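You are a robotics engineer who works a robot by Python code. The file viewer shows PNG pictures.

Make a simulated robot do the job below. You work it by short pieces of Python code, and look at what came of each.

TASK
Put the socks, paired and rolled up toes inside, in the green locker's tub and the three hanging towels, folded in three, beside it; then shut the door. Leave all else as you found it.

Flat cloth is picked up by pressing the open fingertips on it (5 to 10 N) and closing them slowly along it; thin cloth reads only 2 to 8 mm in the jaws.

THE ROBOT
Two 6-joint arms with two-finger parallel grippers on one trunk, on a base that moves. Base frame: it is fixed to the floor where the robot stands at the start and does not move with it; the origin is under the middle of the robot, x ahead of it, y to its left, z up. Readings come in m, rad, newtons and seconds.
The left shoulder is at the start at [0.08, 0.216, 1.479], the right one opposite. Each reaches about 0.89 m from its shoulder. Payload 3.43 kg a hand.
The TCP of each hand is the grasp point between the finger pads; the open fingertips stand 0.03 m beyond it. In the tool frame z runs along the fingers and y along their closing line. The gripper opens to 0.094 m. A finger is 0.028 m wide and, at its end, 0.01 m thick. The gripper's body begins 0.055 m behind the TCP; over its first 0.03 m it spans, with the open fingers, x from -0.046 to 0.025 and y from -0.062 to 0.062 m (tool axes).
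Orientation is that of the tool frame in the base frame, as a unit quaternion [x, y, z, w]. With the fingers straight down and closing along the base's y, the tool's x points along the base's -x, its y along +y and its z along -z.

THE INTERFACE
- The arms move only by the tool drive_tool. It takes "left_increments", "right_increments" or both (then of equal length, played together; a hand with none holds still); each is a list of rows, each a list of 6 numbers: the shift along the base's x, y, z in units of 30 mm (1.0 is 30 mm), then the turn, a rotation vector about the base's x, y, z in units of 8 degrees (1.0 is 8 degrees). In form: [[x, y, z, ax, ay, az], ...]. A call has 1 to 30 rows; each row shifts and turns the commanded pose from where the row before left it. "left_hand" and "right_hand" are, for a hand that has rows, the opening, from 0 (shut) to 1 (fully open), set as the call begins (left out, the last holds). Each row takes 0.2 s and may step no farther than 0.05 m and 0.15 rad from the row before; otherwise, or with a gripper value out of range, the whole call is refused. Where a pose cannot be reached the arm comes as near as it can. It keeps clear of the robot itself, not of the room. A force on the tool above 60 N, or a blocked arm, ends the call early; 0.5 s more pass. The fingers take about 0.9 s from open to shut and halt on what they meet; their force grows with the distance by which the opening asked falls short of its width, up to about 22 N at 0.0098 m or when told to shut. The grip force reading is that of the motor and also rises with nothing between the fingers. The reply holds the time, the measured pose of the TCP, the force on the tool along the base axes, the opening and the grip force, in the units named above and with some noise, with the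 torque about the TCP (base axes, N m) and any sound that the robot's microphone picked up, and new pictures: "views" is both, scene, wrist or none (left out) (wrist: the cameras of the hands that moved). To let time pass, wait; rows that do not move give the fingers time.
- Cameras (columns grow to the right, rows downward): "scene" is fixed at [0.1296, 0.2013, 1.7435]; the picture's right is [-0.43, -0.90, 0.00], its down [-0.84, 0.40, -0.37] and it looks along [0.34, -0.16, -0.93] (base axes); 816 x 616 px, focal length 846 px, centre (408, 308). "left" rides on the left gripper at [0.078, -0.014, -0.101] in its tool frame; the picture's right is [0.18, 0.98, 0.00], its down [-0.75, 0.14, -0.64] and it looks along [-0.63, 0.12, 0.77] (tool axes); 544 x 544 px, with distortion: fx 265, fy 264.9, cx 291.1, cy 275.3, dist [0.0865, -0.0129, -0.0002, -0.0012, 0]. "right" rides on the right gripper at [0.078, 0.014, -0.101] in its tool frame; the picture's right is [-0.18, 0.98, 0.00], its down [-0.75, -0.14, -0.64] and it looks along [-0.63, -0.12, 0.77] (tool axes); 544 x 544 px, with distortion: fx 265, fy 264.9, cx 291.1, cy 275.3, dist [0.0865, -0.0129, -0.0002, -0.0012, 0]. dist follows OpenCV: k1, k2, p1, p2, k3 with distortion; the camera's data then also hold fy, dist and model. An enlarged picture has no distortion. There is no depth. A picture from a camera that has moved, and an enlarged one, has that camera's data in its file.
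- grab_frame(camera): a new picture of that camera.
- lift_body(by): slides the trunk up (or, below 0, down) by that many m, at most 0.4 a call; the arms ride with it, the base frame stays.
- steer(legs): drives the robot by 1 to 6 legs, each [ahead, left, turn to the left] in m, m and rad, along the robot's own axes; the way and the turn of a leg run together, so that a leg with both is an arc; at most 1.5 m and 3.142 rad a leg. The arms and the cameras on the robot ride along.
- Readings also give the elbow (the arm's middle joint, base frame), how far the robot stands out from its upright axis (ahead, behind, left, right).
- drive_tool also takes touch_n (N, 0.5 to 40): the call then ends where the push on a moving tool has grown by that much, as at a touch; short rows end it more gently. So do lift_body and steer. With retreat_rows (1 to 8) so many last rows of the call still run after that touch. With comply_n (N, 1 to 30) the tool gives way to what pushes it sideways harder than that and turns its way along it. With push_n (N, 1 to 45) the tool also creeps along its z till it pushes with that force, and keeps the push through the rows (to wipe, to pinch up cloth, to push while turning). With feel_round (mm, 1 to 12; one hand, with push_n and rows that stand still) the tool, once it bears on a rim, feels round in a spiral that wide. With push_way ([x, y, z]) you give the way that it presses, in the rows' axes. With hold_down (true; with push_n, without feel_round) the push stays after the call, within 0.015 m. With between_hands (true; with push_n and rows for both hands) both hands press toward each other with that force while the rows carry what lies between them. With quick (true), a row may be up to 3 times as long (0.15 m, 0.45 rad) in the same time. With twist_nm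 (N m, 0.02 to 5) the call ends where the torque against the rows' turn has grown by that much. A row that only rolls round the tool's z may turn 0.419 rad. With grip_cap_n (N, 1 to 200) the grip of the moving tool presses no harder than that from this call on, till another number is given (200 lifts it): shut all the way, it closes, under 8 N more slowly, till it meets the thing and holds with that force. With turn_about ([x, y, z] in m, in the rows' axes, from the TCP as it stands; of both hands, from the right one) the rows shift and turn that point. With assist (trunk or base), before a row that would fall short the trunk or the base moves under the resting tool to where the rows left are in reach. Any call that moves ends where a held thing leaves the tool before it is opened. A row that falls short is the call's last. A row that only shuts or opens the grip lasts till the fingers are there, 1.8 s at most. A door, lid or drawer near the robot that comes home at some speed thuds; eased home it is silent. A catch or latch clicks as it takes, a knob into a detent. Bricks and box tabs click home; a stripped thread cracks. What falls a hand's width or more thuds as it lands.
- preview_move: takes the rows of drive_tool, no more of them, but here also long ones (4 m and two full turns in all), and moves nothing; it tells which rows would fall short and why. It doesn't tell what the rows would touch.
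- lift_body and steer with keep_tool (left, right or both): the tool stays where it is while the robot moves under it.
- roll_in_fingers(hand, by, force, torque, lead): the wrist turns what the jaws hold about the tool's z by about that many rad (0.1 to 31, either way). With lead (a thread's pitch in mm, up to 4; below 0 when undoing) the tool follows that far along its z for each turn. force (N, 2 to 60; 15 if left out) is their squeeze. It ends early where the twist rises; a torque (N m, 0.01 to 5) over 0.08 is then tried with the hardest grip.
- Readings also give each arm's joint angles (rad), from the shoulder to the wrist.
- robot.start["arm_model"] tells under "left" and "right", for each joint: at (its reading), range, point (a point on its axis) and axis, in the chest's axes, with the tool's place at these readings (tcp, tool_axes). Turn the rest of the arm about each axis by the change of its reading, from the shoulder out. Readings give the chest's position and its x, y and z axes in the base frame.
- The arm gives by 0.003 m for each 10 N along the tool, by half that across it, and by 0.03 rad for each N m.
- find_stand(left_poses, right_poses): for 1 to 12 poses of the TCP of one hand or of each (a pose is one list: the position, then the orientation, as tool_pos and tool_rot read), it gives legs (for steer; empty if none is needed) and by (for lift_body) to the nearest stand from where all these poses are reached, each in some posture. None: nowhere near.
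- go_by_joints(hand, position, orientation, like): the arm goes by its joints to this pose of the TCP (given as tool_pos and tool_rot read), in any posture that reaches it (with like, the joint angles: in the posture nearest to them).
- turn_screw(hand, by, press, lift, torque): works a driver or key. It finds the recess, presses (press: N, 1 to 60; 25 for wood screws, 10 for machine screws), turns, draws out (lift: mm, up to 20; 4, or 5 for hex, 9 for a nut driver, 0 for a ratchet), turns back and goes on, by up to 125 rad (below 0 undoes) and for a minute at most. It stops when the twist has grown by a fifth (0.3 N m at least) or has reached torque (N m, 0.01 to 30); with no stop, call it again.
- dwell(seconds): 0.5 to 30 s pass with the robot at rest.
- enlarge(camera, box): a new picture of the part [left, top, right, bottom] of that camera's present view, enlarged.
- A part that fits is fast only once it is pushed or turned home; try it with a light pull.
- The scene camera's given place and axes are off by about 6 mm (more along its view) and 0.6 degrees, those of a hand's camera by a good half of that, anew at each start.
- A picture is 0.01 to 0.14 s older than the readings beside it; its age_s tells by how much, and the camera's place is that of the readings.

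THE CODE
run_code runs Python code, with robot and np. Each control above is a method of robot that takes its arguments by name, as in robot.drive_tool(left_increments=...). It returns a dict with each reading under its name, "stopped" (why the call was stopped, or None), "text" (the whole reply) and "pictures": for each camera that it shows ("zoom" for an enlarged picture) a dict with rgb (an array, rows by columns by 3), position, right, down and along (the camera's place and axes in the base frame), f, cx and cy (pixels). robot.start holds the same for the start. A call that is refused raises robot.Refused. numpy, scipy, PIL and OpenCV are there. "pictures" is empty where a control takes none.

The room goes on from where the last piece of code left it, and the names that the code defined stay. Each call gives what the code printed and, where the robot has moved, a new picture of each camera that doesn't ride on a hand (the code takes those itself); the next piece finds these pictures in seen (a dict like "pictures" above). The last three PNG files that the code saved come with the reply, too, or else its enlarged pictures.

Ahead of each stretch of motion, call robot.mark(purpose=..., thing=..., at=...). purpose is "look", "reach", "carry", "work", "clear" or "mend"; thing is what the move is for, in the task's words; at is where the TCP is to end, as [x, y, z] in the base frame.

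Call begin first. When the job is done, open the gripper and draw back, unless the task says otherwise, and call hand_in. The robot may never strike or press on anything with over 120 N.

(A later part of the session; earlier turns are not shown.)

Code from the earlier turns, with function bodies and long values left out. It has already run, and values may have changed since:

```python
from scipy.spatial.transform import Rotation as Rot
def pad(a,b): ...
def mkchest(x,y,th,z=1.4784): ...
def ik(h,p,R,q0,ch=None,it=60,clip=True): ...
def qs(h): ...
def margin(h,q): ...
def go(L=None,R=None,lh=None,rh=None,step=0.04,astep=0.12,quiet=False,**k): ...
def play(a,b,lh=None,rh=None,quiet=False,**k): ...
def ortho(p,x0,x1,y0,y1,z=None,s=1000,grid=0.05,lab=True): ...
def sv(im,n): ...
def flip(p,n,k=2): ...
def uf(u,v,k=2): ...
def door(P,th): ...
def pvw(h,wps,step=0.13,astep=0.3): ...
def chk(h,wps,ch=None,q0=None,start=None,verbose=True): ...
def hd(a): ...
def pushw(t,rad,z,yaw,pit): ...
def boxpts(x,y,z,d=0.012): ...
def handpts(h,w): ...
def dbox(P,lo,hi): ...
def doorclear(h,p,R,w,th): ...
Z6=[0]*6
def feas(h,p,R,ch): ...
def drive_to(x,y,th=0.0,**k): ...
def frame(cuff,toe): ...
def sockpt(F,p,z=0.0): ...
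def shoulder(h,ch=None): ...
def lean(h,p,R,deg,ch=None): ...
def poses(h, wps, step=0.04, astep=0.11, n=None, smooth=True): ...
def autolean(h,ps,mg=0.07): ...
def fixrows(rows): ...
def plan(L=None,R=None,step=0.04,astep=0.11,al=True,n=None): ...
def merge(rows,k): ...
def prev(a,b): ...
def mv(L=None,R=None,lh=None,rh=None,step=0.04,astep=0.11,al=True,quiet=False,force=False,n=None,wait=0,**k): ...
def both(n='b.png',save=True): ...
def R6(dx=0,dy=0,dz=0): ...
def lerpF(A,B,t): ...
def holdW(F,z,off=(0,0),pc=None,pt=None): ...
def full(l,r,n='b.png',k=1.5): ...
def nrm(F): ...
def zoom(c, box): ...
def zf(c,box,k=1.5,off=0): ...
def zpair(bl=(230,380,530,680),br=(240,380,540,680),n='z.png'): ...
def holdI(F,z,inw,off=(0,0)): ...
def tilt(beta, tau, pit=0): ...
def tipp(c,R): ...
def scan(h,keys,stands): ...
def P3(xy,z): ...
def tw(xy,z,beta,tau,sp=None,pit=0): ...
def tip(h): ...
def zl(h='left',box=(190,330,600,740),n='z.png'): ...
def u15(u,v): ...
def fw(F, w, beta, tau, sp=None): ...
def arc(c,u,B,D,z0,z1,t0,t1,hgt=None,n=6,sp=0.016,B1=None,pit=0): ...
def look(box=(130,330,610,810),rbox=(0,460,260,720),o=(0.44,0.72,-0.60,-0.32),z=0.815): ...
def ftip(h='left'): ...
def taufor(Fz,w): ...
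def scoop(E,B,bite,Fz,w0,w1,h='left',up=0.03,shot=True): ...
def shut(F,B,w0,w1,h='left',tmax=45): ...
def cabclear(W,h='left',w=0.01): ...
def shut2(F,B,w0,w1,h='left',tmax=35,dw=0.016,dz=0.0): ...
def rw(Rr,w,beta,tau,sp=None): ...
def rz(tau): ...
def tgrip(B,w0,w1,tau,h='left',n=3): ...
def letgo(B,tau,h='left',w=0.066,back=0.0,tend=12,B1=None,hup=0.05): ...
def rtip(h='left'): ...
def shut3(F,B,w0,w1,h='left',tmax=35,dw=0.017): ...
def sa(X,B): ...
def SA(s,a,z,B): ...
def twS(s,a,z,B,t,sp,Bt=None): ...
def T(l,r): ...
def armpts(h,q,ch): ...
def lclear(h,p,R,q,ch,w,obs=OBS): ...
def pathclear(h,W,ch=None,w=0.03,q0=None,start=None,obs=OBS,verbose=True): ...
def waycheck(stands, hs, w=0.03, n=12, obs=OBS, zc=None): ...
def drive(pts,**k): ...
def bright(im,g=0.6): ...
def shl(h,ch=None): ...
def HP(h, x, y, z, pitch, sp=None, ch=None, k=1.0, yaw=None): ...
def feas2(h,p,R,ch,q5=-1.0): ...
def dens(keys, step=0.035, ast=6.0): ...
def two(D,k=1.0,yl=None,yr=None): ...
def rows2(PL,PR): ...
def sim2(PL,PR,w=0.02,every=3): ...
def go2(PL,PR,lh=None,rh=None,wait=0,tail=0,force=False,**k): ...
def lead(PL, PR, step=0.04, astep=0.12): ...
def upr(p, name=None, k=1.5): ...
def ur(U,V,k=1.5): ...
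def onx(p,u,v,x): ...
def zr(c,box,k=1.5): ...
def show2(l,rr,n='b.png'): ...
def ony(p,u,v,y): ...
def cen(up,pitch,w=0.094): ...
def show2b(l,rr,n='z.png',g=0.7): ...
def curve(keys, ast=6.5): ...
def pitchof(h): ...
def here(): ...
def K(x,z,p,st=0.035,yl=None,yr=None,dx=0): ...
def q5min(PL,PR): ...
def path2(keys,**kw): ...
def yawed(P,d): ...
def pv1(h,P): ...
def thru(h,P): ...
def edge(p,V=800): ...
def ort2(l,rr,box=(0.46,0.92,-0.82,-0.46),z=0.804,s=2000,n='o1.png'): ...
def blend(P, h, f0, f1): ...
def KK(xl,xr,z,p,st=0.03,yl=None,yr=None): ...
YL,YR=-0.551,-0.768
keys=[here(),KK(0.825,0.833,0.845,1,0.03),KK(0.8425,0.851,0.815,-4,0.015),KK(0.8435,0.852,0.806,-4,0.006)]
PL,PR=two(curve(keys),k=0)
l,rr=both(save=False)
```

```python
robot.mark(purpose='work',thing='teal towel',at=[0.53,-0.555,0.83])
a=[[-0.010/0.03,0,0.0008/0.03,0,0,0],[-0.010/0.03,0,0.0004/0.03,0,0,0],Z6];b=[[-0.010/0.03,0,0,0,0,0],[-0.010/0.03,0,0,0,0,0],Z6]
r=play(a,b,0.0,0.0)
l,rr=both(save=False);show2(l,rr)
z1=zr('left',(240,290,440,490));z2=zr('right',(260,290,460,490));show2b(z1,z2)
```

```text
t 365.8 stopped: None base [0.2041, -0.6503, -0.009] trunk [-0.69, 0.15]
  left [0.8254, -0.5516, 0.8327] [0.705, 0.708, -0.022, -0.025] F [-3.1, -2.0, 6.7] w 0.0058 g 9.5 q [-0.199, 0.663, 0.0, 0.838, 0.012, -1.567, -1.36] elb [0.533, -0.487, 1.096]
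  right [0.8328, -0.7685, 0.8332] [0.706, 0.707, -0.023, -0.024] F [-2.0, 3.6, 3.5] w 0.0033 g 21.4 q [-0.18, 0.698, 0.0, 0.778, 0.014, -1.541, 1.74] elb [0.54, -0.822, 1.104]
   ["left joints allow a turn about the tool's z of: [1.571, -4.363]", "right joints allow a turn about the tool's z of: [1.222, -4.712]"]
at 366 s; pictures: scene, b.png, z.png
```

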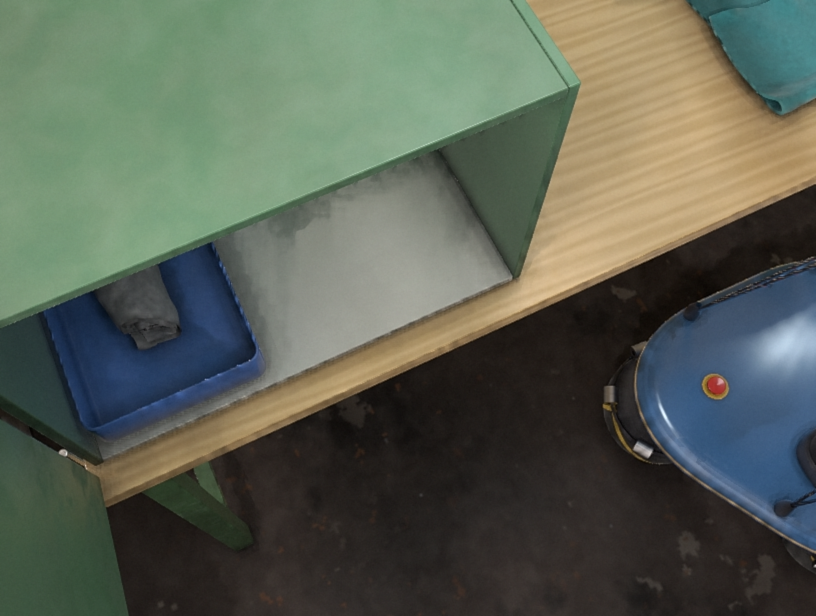

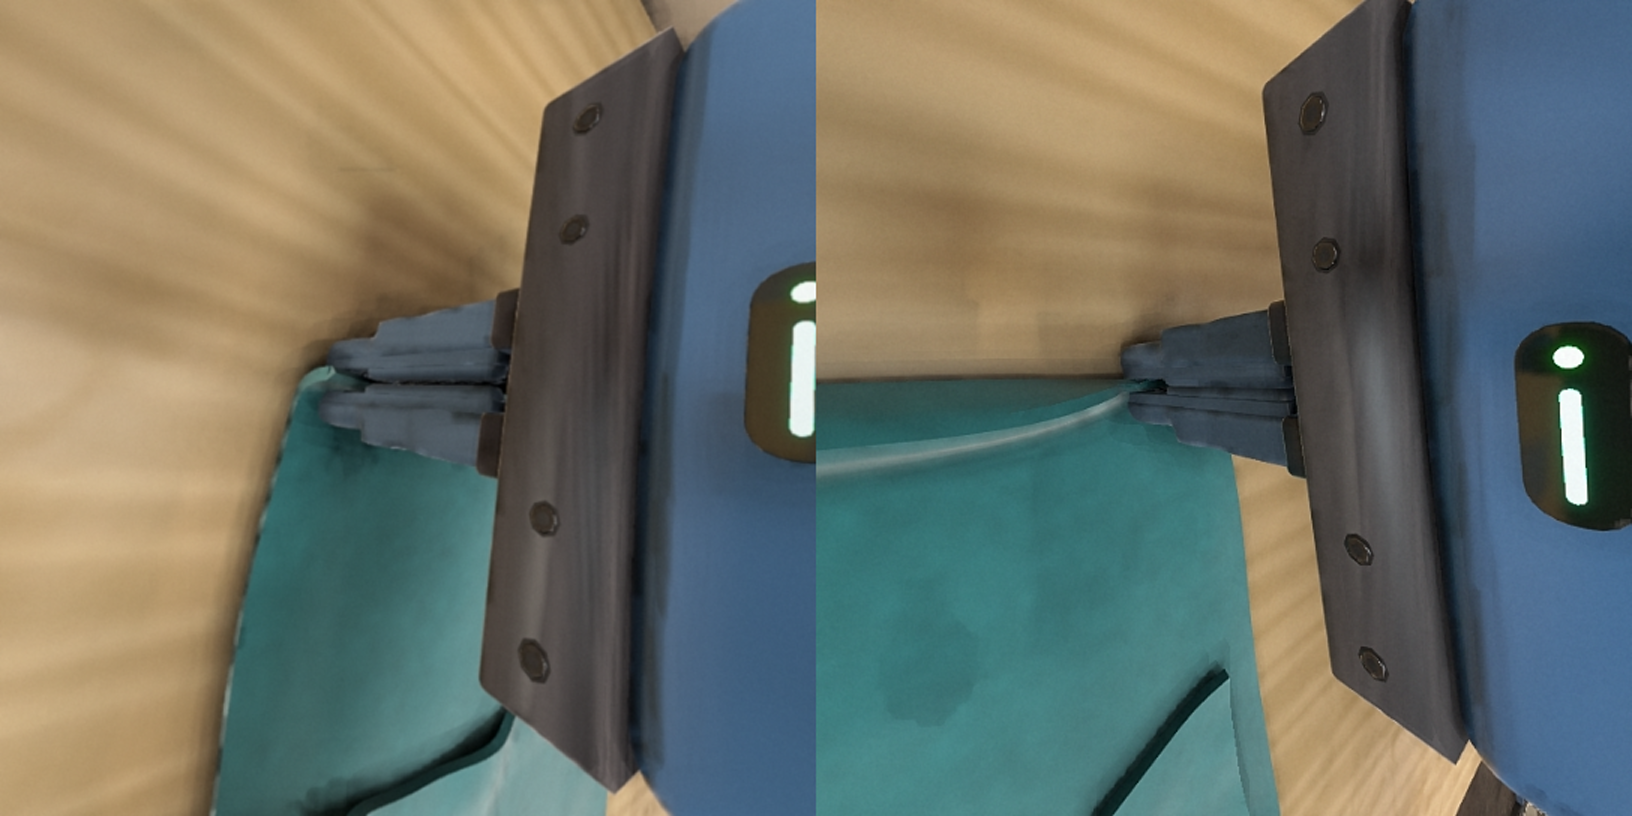

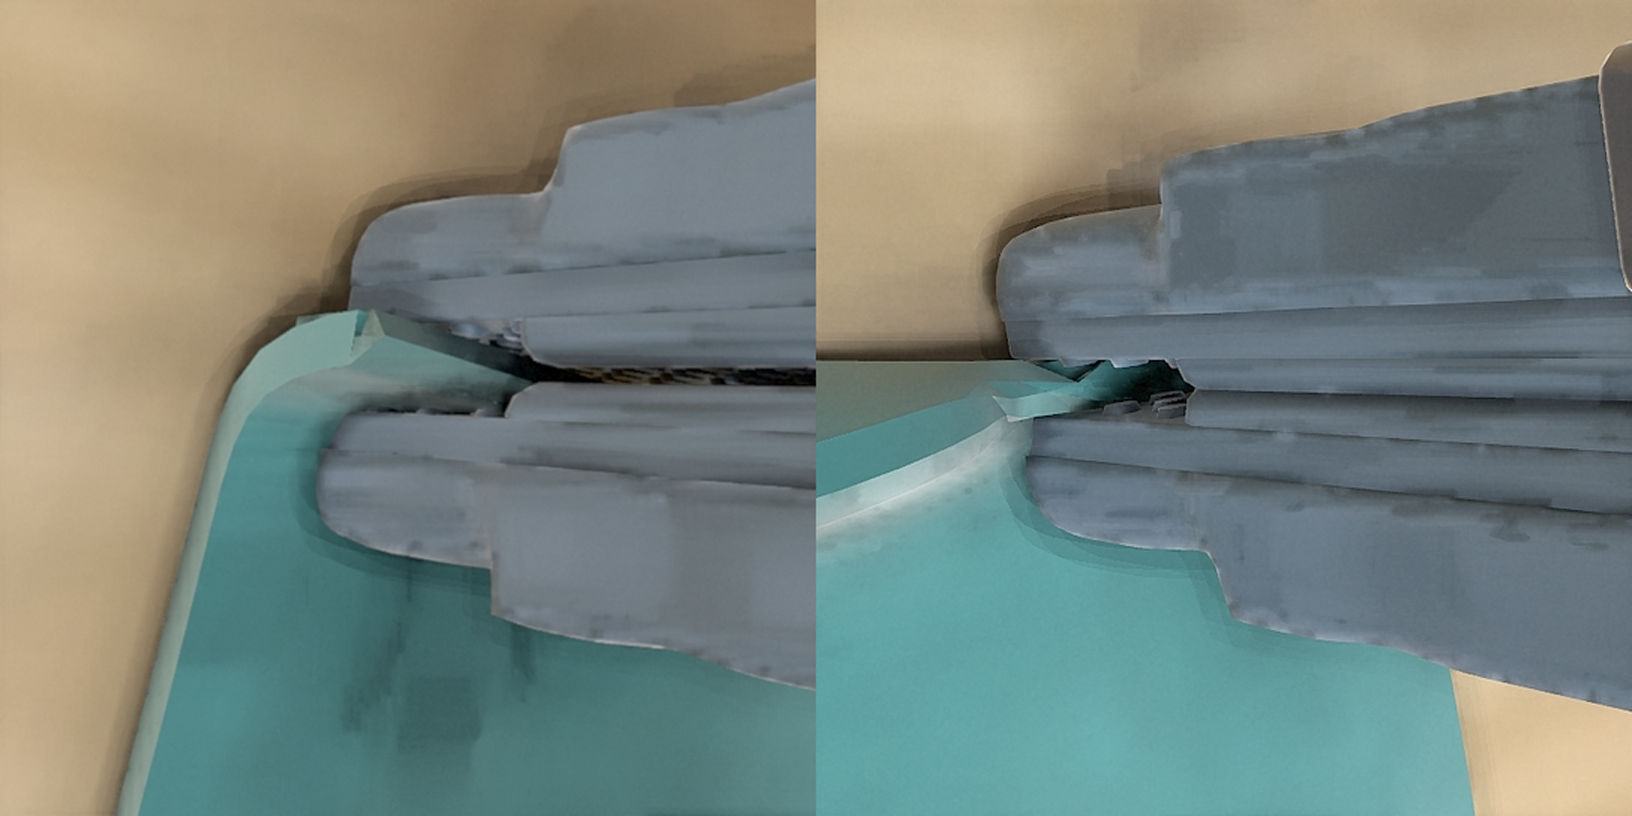

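```python
YL,YR=-0.553,-0.768
keys=[here(),(0.812,YL,0.825,0.820,YR,0.824,0,0.015),(0.755,YL,0.885,0.765,YR,0.878,10,0.025),(0.68,YL,0.932,0.70,YR,0.921,24,0.025),(0.61,YL,0.888,0.635,YR,0.882,36,0.025),(0.556,YL,0.838,0.586,YR,0.836,44,0.02),(0.538,YL,0.822,0.569,YR,0.822,46,0.01)]
PL,PR=two(curve(keys));PL=blend(PL,'left',1,0.6);PR=blend(PR,'right',1,0.6);sim2(PL,PR,every=3)
r=go2(PL,PR)
l,rr=both(save=False);show2(l,rr);ort2(l,rr,z=0.811,box=(0.46,0.76,-0.82,-0.48),s=2400)
```

```text
0  [ 0.818 -0.553  0.815] e0.000 m0.39 j5 dq0.16 c0.290 [ 0.01 -1.62] [ 0.825 -0.768  0.815] e0.000 m0.41 j5 dq0.16 c0.548 [ 0.01 -1.6 ] hh 0.045 zmin 0.814
3  [ 0.775 -0.553  0.868] e0.000 m0.22 j5 dq0.18 c0.290 [-0.03 -1.78] [ 0.784 -0.768  0.862] e0.000 m0.25 j5 dq0.18 c0.548 [-0.02 -1.76] hh 0.044 zmin 0.860
6  [ 0.714 -0.553  0.919] e0.000 m0.18 j5 dq0.15 c0.295 [-0.08 -1.83] [ 0.729 -0.768  0.909] e0.000 m0.22 j5 dq0.14 c0.548 [-0.07 -1.79] hh 0.045 zmin 0.903
9  [ 0.648 -0.553  0.919] e0.000 m0.31 j3 dq0.13 c0.302 [-0.17 -1.61] [ 0.671 -0.768  0.91 ] e0.000 m0.37 j3 dq0.12 c0.550 [-0.13 -1.57] hh 0.048 zmin 0.900
12  [ 0.591 -0.553  0.872] e0.000 m0.30 j3 dq0.12 c0.302 [-0.31 -1.19] [ 0.618 -0.768  0.867] e0.000 m0.35 j3 dq0.12 c0.552 [-0.23 -1.17] hh 0.054 zmin 0.855
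15  [ 0.552 -0.553  0.834] e0.000 m0.39 j3 dq0.08 c0.290 [-0.49 -0.94] [ 0.582 -0.768  0.833] e0.000 m0.42 j3 dq0.06 c0.555 [-0.37 -0.9 ] hh 0.060 zmin 0.819
17  [ 0.538 -0.553  0.822] e0.000 m0.43 j3 dq0.04 c0.284 [-0.57 -0.88] [ 0.569 -0.768  0.822] e0.000 m0.45 j3 dq0.03 c0.557 [-0.43 -0.82] hh 0.063 zmin 0.808
t 370.0 stopped: None base [0.2041, -0.6503, -0.009] trunk [-0.69, 0.15]
  left [0.5167, -0.5494, 0.8383] [0.705, 0.594, 0.249, 0.298] F [0.6, -1.4, -2.7] w 0.0046 g 22.0 q [-0.789, -0.648, 0.0, 2.129, -0.576, -0.873, -0.707] elb [0.154, -0.3, 1.047]
  right [0.5482, -0.7703, 0.8406] [0.609, 0.691, 0.293, 0.255] F [0.3, 4.1, 1.5] w 0.0031 g 22.1 q [-0.578, -0.595, 0.0, 2.114, -0.429, -0.819, 2.197] elb [0.137, -0.959, 1.037]
   ["left joints allow a turn about the tool's z of: [2.269, -3.665]", "right joints allow a turn about the tool's z of: [0.698, -5.061]"]
at 370 s; pictures: scene, b.png, o1.png
```

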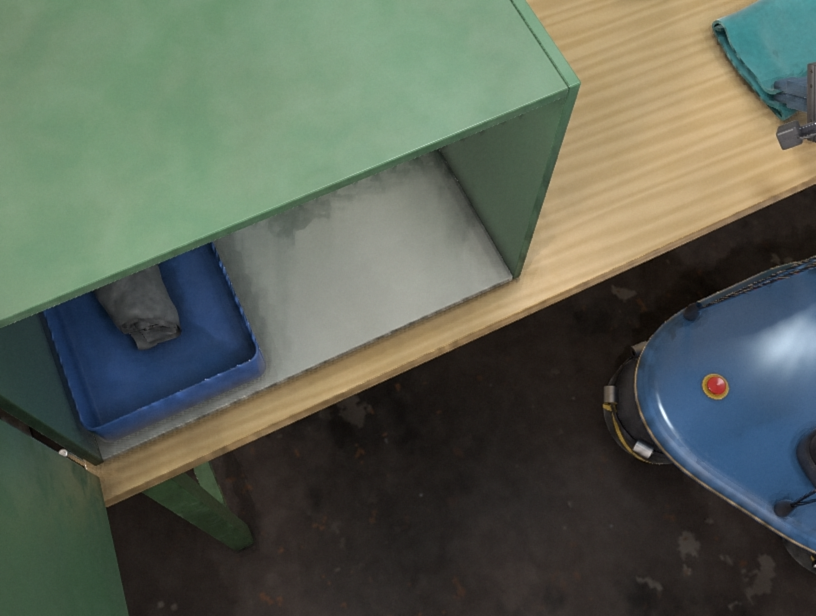

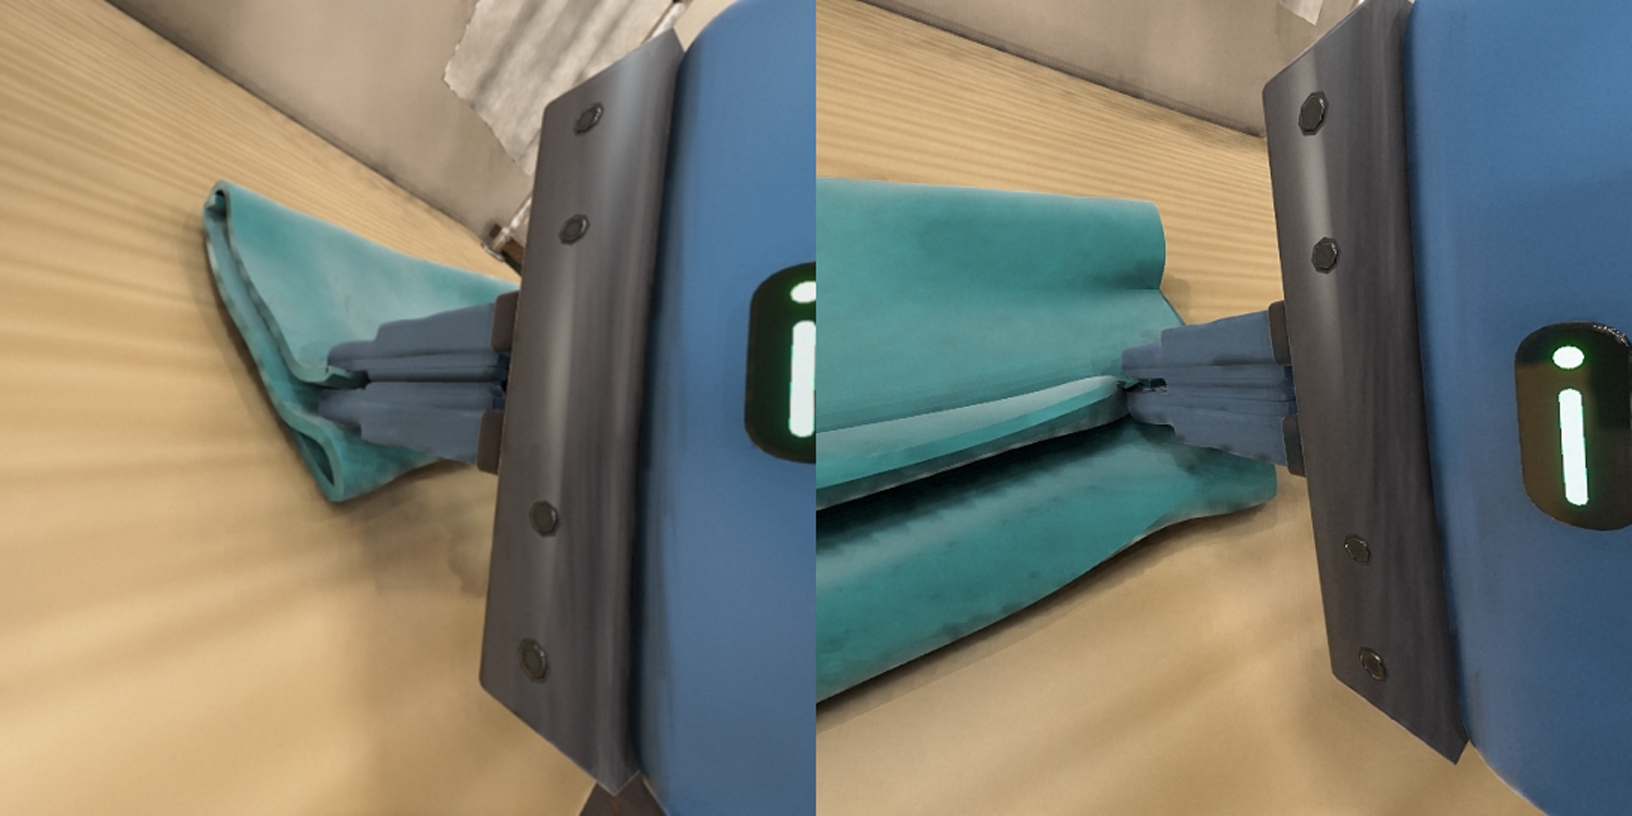

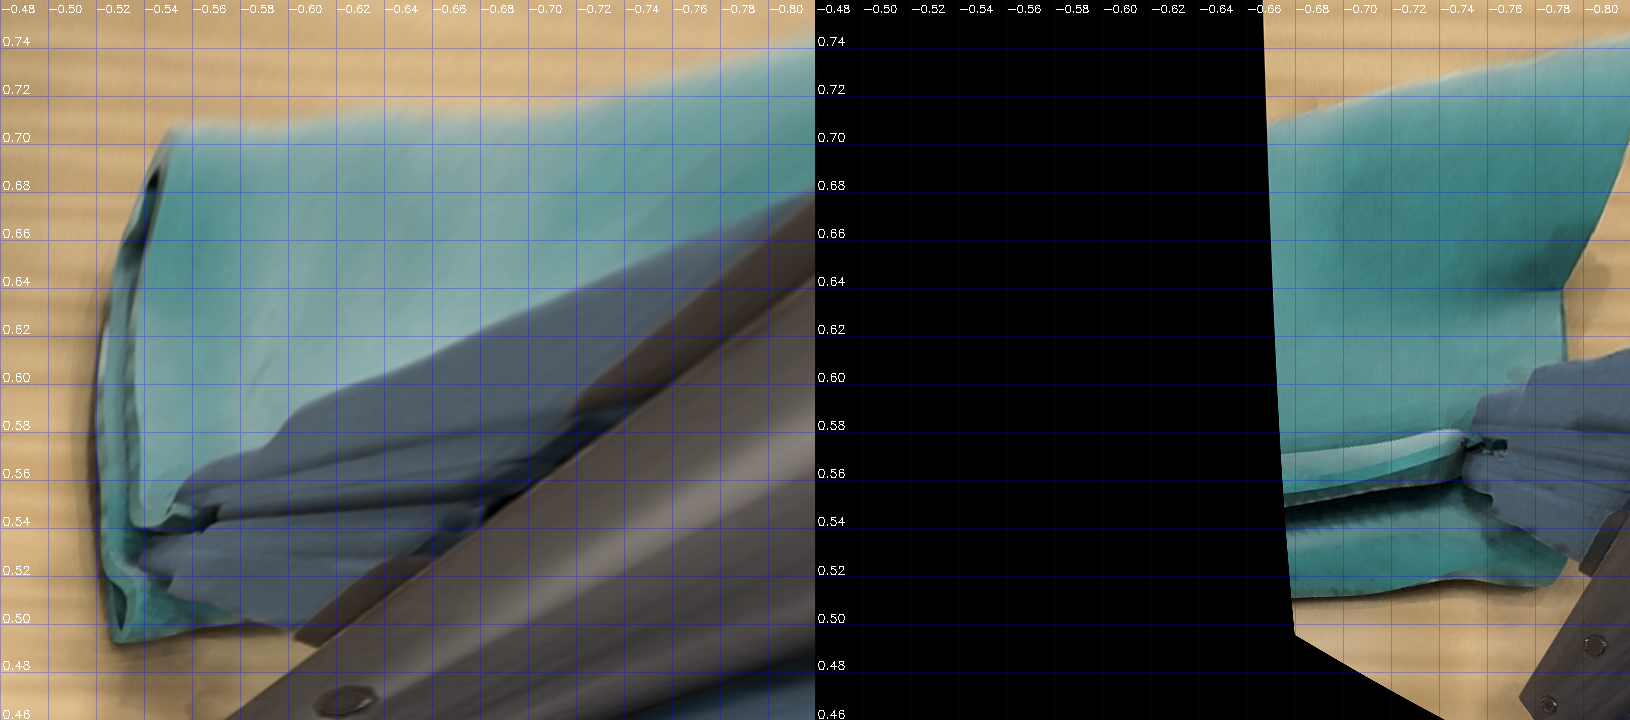

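```python
def KR(xl,xr,z,p,w,st=0.02):
    # key from the rear (lower) fingertips' inner edge
    t=np.radians(p);return KK(xl+w/2*np.cos(t),xr+w/2*np.cos(t),z+w/2*np.sin(t),p,st)
def two_b(keys,f=0.6,f0=None):
    PL,PR=two(curve(keys));f0=f if f0 is None else f0
    return blend(PL,'left',f0,f),blend(PR,'right',f0,f)
rl,rr_=rtip('left'),rtip('right');print(rl,rr_)
w=0.056
keys=[here(),KR(rl[0],rr_[0],0.821,45,w,0.012),KR(rl[0]-0.025,rr_[0]-0.028,0.827,38,w,0.014),KR(0.484,0.508,0.832,26,w,0.014)]
PL,PR=two_b(keys);sim2(PL,PR,w=w,every=2)
robot.mark(purpose='reach',thing='teal towel',at=[0.50,-0.555,0.838])
r=go2(PL,PR,lh=w/0.094,rh=w/0.094)
l,rr=both(save=False);show2(l,rr);ort2(l,rr,z=0.812,box=(0.46,0.76,-0.82,-0.48),s=2400)
```

```text
[ 0.5363 -0.5529  0.8157] [ 0.5684 -0.7676  0.8185]
0  [ 0.55  -0.553  0.829] e0.000 m0.41 j3 dq0.10 c0.288 [-0.52 -0.89] [ 0.583 -0.768  0.83 ] e0.000 m0.43 j3 dq0.08 c0.556 [-0.38 -0.85] hh 0.062 zmin 0.802
2  [ 0.555 -0.553  0.842] e0.000 m0.37 j3 dq0.03 c0.291 [-0.46 -0.94] [ 0.587 -0.768  0.842] e0.000 m0.40 j3 dq0.03 c0.556 [-0.34 -0.91] hh 0.061 zmin 0.815
4  [ 0.53  -0.553  0.844] e0.000 m0.29 j3 dq0.10 c0.290 [-0.35 -1.11] [ 0.559 -0.768  0.844] e0.000 m0.32 j3 dq0.10 c0.555 [-0.26 -1.1 ] hh 0.057 zmin 0.821
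6  [ 0.509 -0.553  0.844] e0.000 m0.24 j3 dq0.13 c0.294 [-0.21 -1.36] [ 0.533 -0.768  0.844] e0.000 m0.27 j3 dq0.14 c0.552 [-0.16 -1.36] hh 0.050 zmin 0.828
t 371.8 stopped: None base [0.2041, -0.6503, -0.009] trunk [-0.69, 0.15]
  left [0.4953, -0.5505, 0.871] [0.755, 0.615, 0.145, 0.175] F [0.0, -1.2, -3.5] w 0.0561 g 0.1 q [-0.674, -0.569, 0.0, 2.325, -0.215, -1.347, -1.089] elb [0.158, -0.332, 1.0329]
  right [0.5198, -0.7708, 0.8712] [0.636, 0.738, 0.172, 0.146] F [1.3, 2.2, -1.6] w 0.0562 g 0.0 q [-0.511, -0.524, 0.0, 2.302, -0.154, -1.349, 1.927] elb [0.152, -0.939, 1.026]
   ["left joints allow a turn about the tool's z of: [1.92, -4.014]", "right joints allow a turn about the tool's z of: [1.047, -4.887]"]
at 372 s; pictures: scene, b.png, o1.png
```

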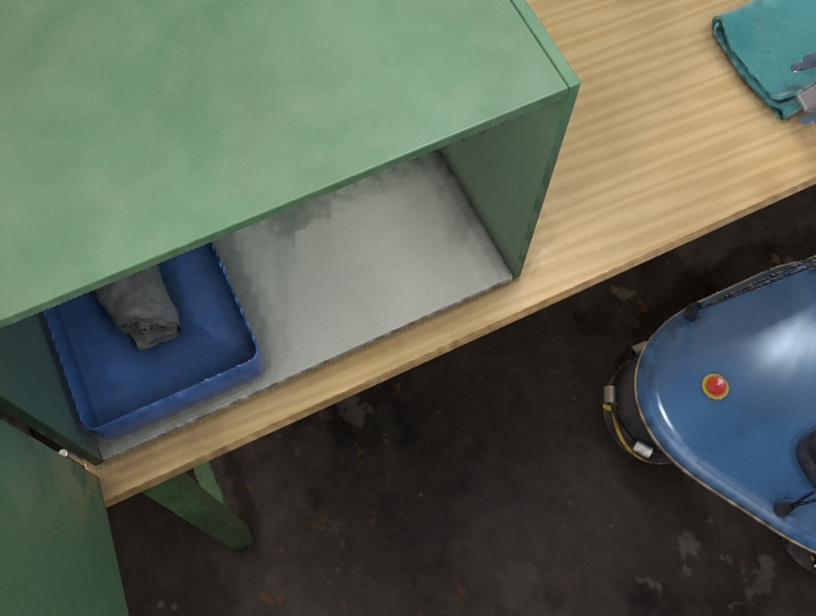

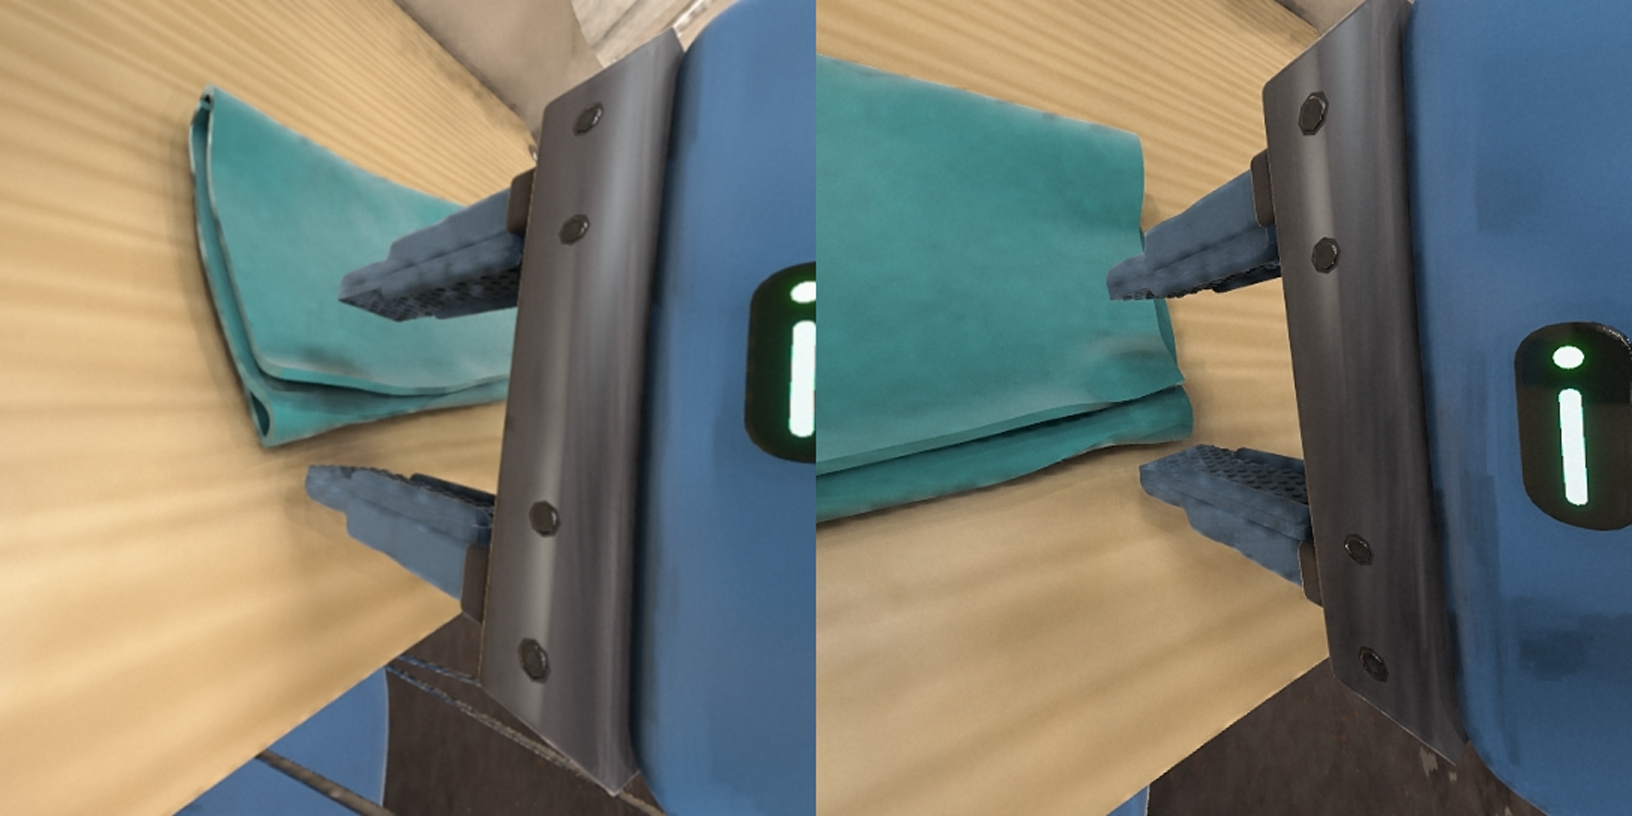

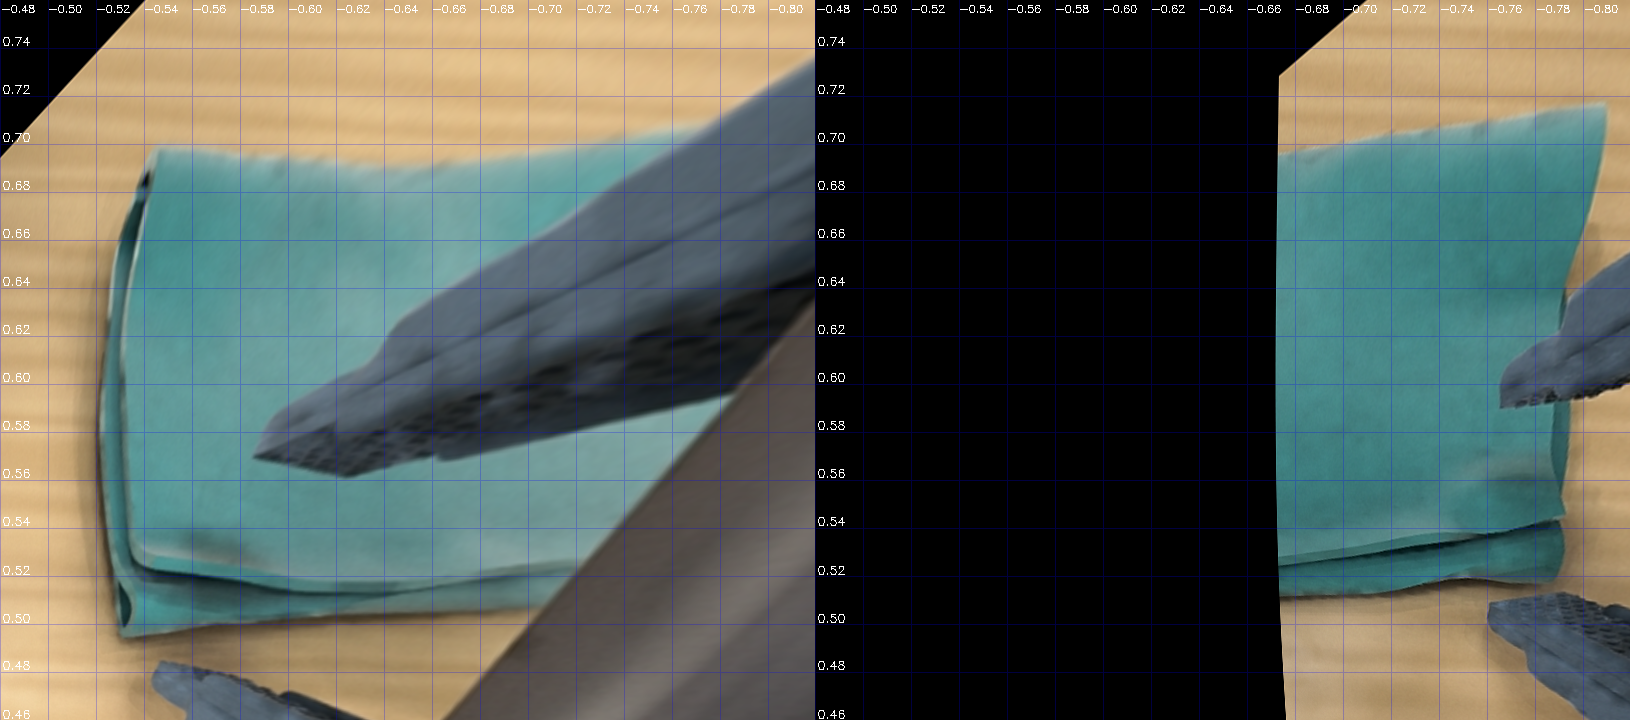

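```python
def KF(FL,FR,w,tau,st=0.02):
    t=np.radians(tau);d=w/2*np.array([np.cos(t),0,np.sin(t)]);return (*(np.array(FL)-d),*(np.array(FR)-d),tau,st)
def shutB(FL,FR,w0,w1,tmax=30,n=3,base=0.0):
    for i in range(1,n+1):
        w=w0+(w1-w0)*i/n;tau=min(tmax,taufor(FL[2]-base,w));PL,PR=two([np.array(KF(FL,FR,w,tau)[:7])],k=0)
        a,b=rows2(PL,PR);op=0.0 if i==n else w/0.094
        r=play(a+([Z6] if i==n else []),b+([Z6] if i==n else []),op,op,quiet=True)
        print('  w',r['left_gripper_width'],r['right_gripper_width'],'F',r['left_ft_force'],r['right_ft_force'],'g',r['left_grip_force'],r['right_grip_force'])
        if r['stopped']: break
    return r
YL,YR=-0.544,-0.739
FL=np.array([0.547,YL,0.8085]);FR=np.array([0.565,YR,0.8085]);w0=0.062;t0=taufor(FL[2],w0);print(t0)
keys=[here(),KF(FL+[0,0,0.014],FR+[0,0,0.014],w0,t0+3,0.015),KF(FL,FR,w0,t0,0.006)]
PL,PR=two_b(keys,1.0,0.6);sim2(PL,PR,w=w0,every=1)
sim2(*two([np.array(KF(FL,FR,0.008,30)[:7])],k=0))
r=go2(PL,PR,lh=w0/0.094,rh=w0/0.094)
l,rr=both(save=False);show2(l,rr)
```

```text
6.6320589042625375
0  [ 0.513 -0.548  0.833] e0.000 m0.29 j3 dq0.16 c0.300 [-0.14 -1.51] [ 0.534 -0.753  0.833] e0.000 m0.33 j3 dq0.18 c0.535 [-0.12 -1.53] hh 0.036 zmin 0.820
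1  [ 0.516 -0.545  0.824] e0.000 m0.34 j3 dq0.11 c0.302 [-0.09 -1.62] [ 0.534 -0.742  0.824] e0.000 m0.36 j5 dq0.11 c0.522 [-0.09 -1.64] hh 0.025 zmin 0.815
2  [ 0.516 -0.544  0.816] e0.000 m0.34 j5 dq0.05 c0.302 [-0.07 -1.67] [ 0.534 -0.739  0.816] e0.000 m0.32 j5 dq0.05 c0.518 [-0.07 -1.69] hh 0.023 zmin 0.809
3  [ 0.516 -0.544  0.81 ] e0.000 m0.32 j5 dq0.03 c0.302 [-0.06 -1.69] [ 0.534 -0.739  0.81 ] e0.000 m0.30 j5 dq0.03 c0.518 [-0.06 -1.71] hh 0.024 zmin 0.804
4  [ 0.516 -0.544  0.805] e0.000 m0.32 j5 dq0.03 c0.302 [-0.06 -1.69] [ 0.534 -0.739  0.805] e0.000 m0.30 j5 dq0.04 c0.519 [-0.06 -1.71] hh 0.025 zmin 0.800
0  [ 0.544 -0.544  0.806] e0.000 m0.42 j3 dq0.22 c0.295 [-0.33 -1.24] [ 0.562 -0.739  0.806] e0.000 m0.47 j3 dq0.34 c0.519 [-0.33 -1.27] hh 0.025 zmin 0.796
t 373.1 stopped: None base [0.2041, -0.6503, -0.009] trunk [-0.69, 0.15]
  left [0.513, -0.5439, 0.8362] [0.705, 0.706, 0.043, 0.043] F [-2.4, -1.7, 1.1] w 0.0621 g 0.3 q [-0.483, -0.346, 0.0, 2.14, -0.058, -1.688, -1.087] elb [0.208, -0.394, 1.005]
  right [0.5308, -0.7382, 0.836] [0.703, 0.708, 0.041, 0.043] F [-0.2, 4.7, 2.7] w 0.0624 g 0.4 q [-0.529, -0.262, 0.0, 2.075, -0.063, -1.714, 2.073] elb [0.232, -0.895, 0.999]
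   ["left joints allow a turn about the tool's z of: [1.92, -4.014]", "right joints allow a turn about the tool's z of: [0.873, -5.061]"]
at 373 s; pictures: scene, b.png
```

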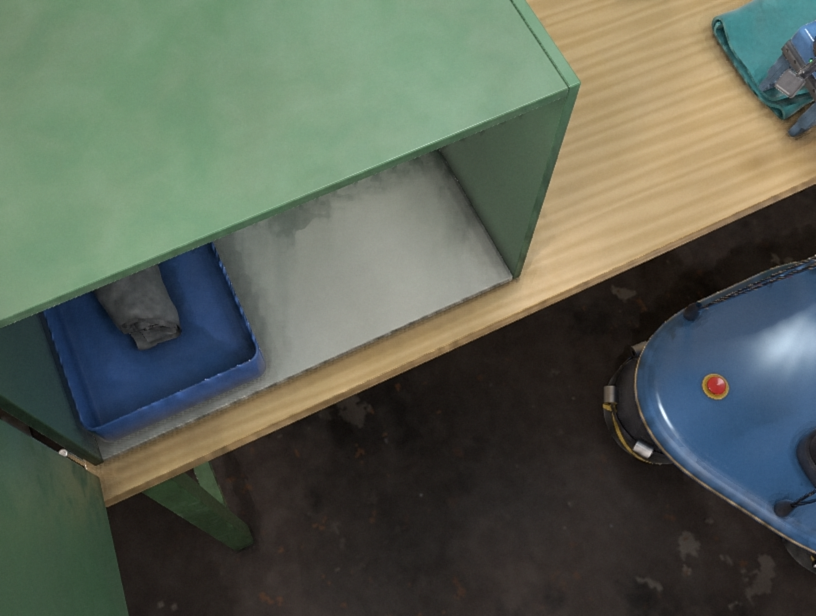

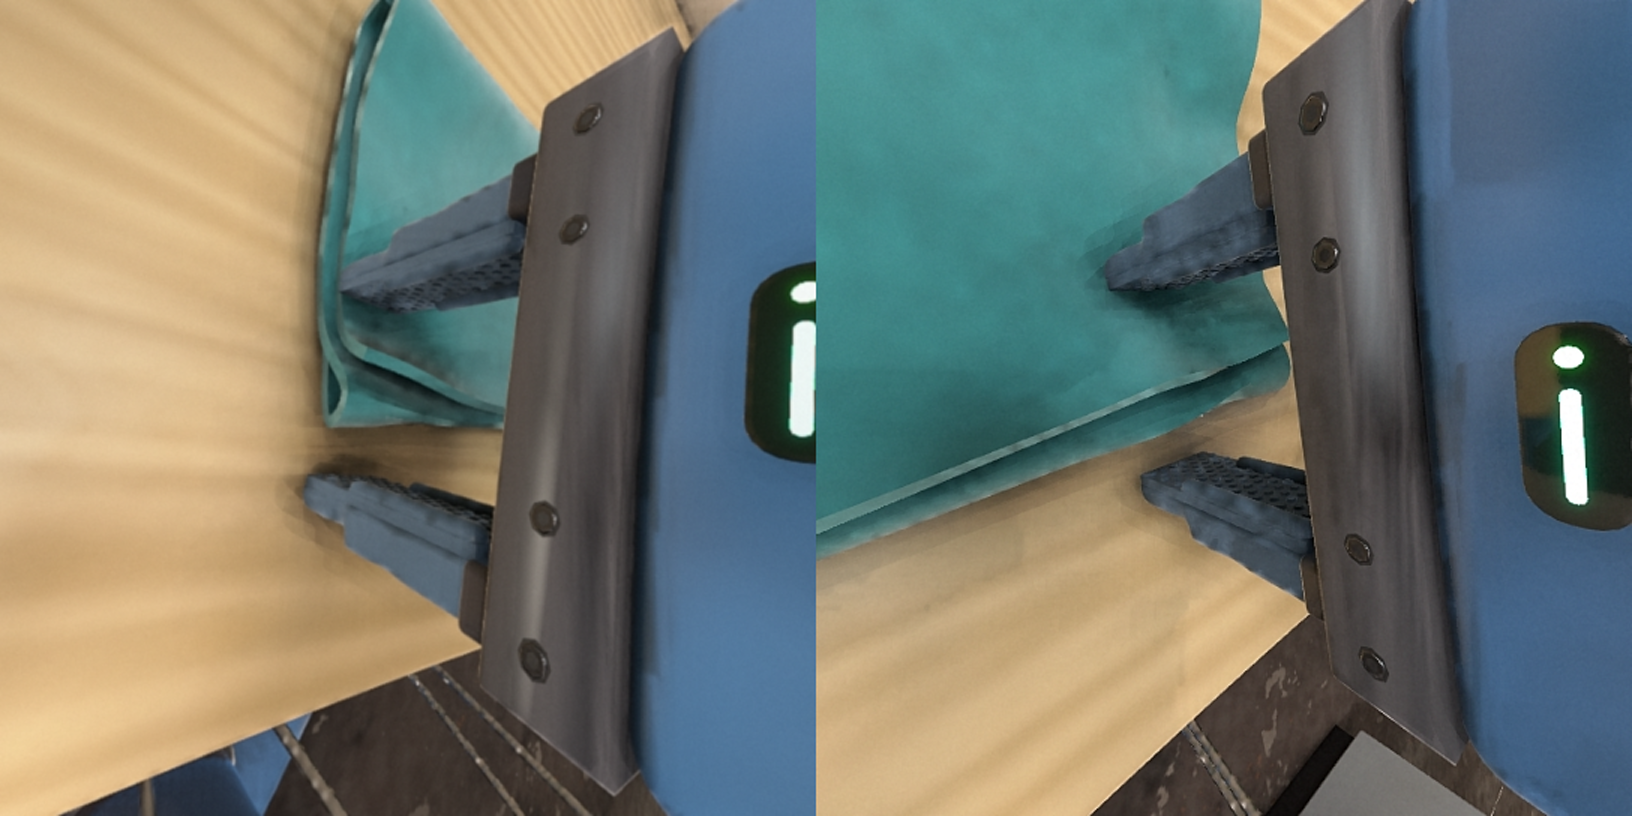

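```python
robot.mark(purpose='carry',thing='teal towel',at=[0.53,0.176,0.85])
r=shutB(FL+[0,0,0.001],FR+[0,0,0.001],w0,0.009,tmax=28,n=3)
l,rr=both(save=False);show2(l,rr)
z1=zr('left',(240,290,440,490));z2=zr('right',(260,290,460,490));show2b(z1,z2)
```

```text
w 0.044 0.0444 F [-4.3, -3.7, 1.7] [-3.5, 3.1, 3.3] g 0.0 0.1
  w 0.0266 0.0268 F [-4.2, -1.7, 2.0] [-0.9, 3.6, 3.0] g 1.8 2.0
  w 0.0093 0.0117 F [-1.6, -2.3, 3.6] [-2.3, 3.5, 5.4] g 22.4 20.2
at 377 s; pictures: scene, b.png, z.png
```

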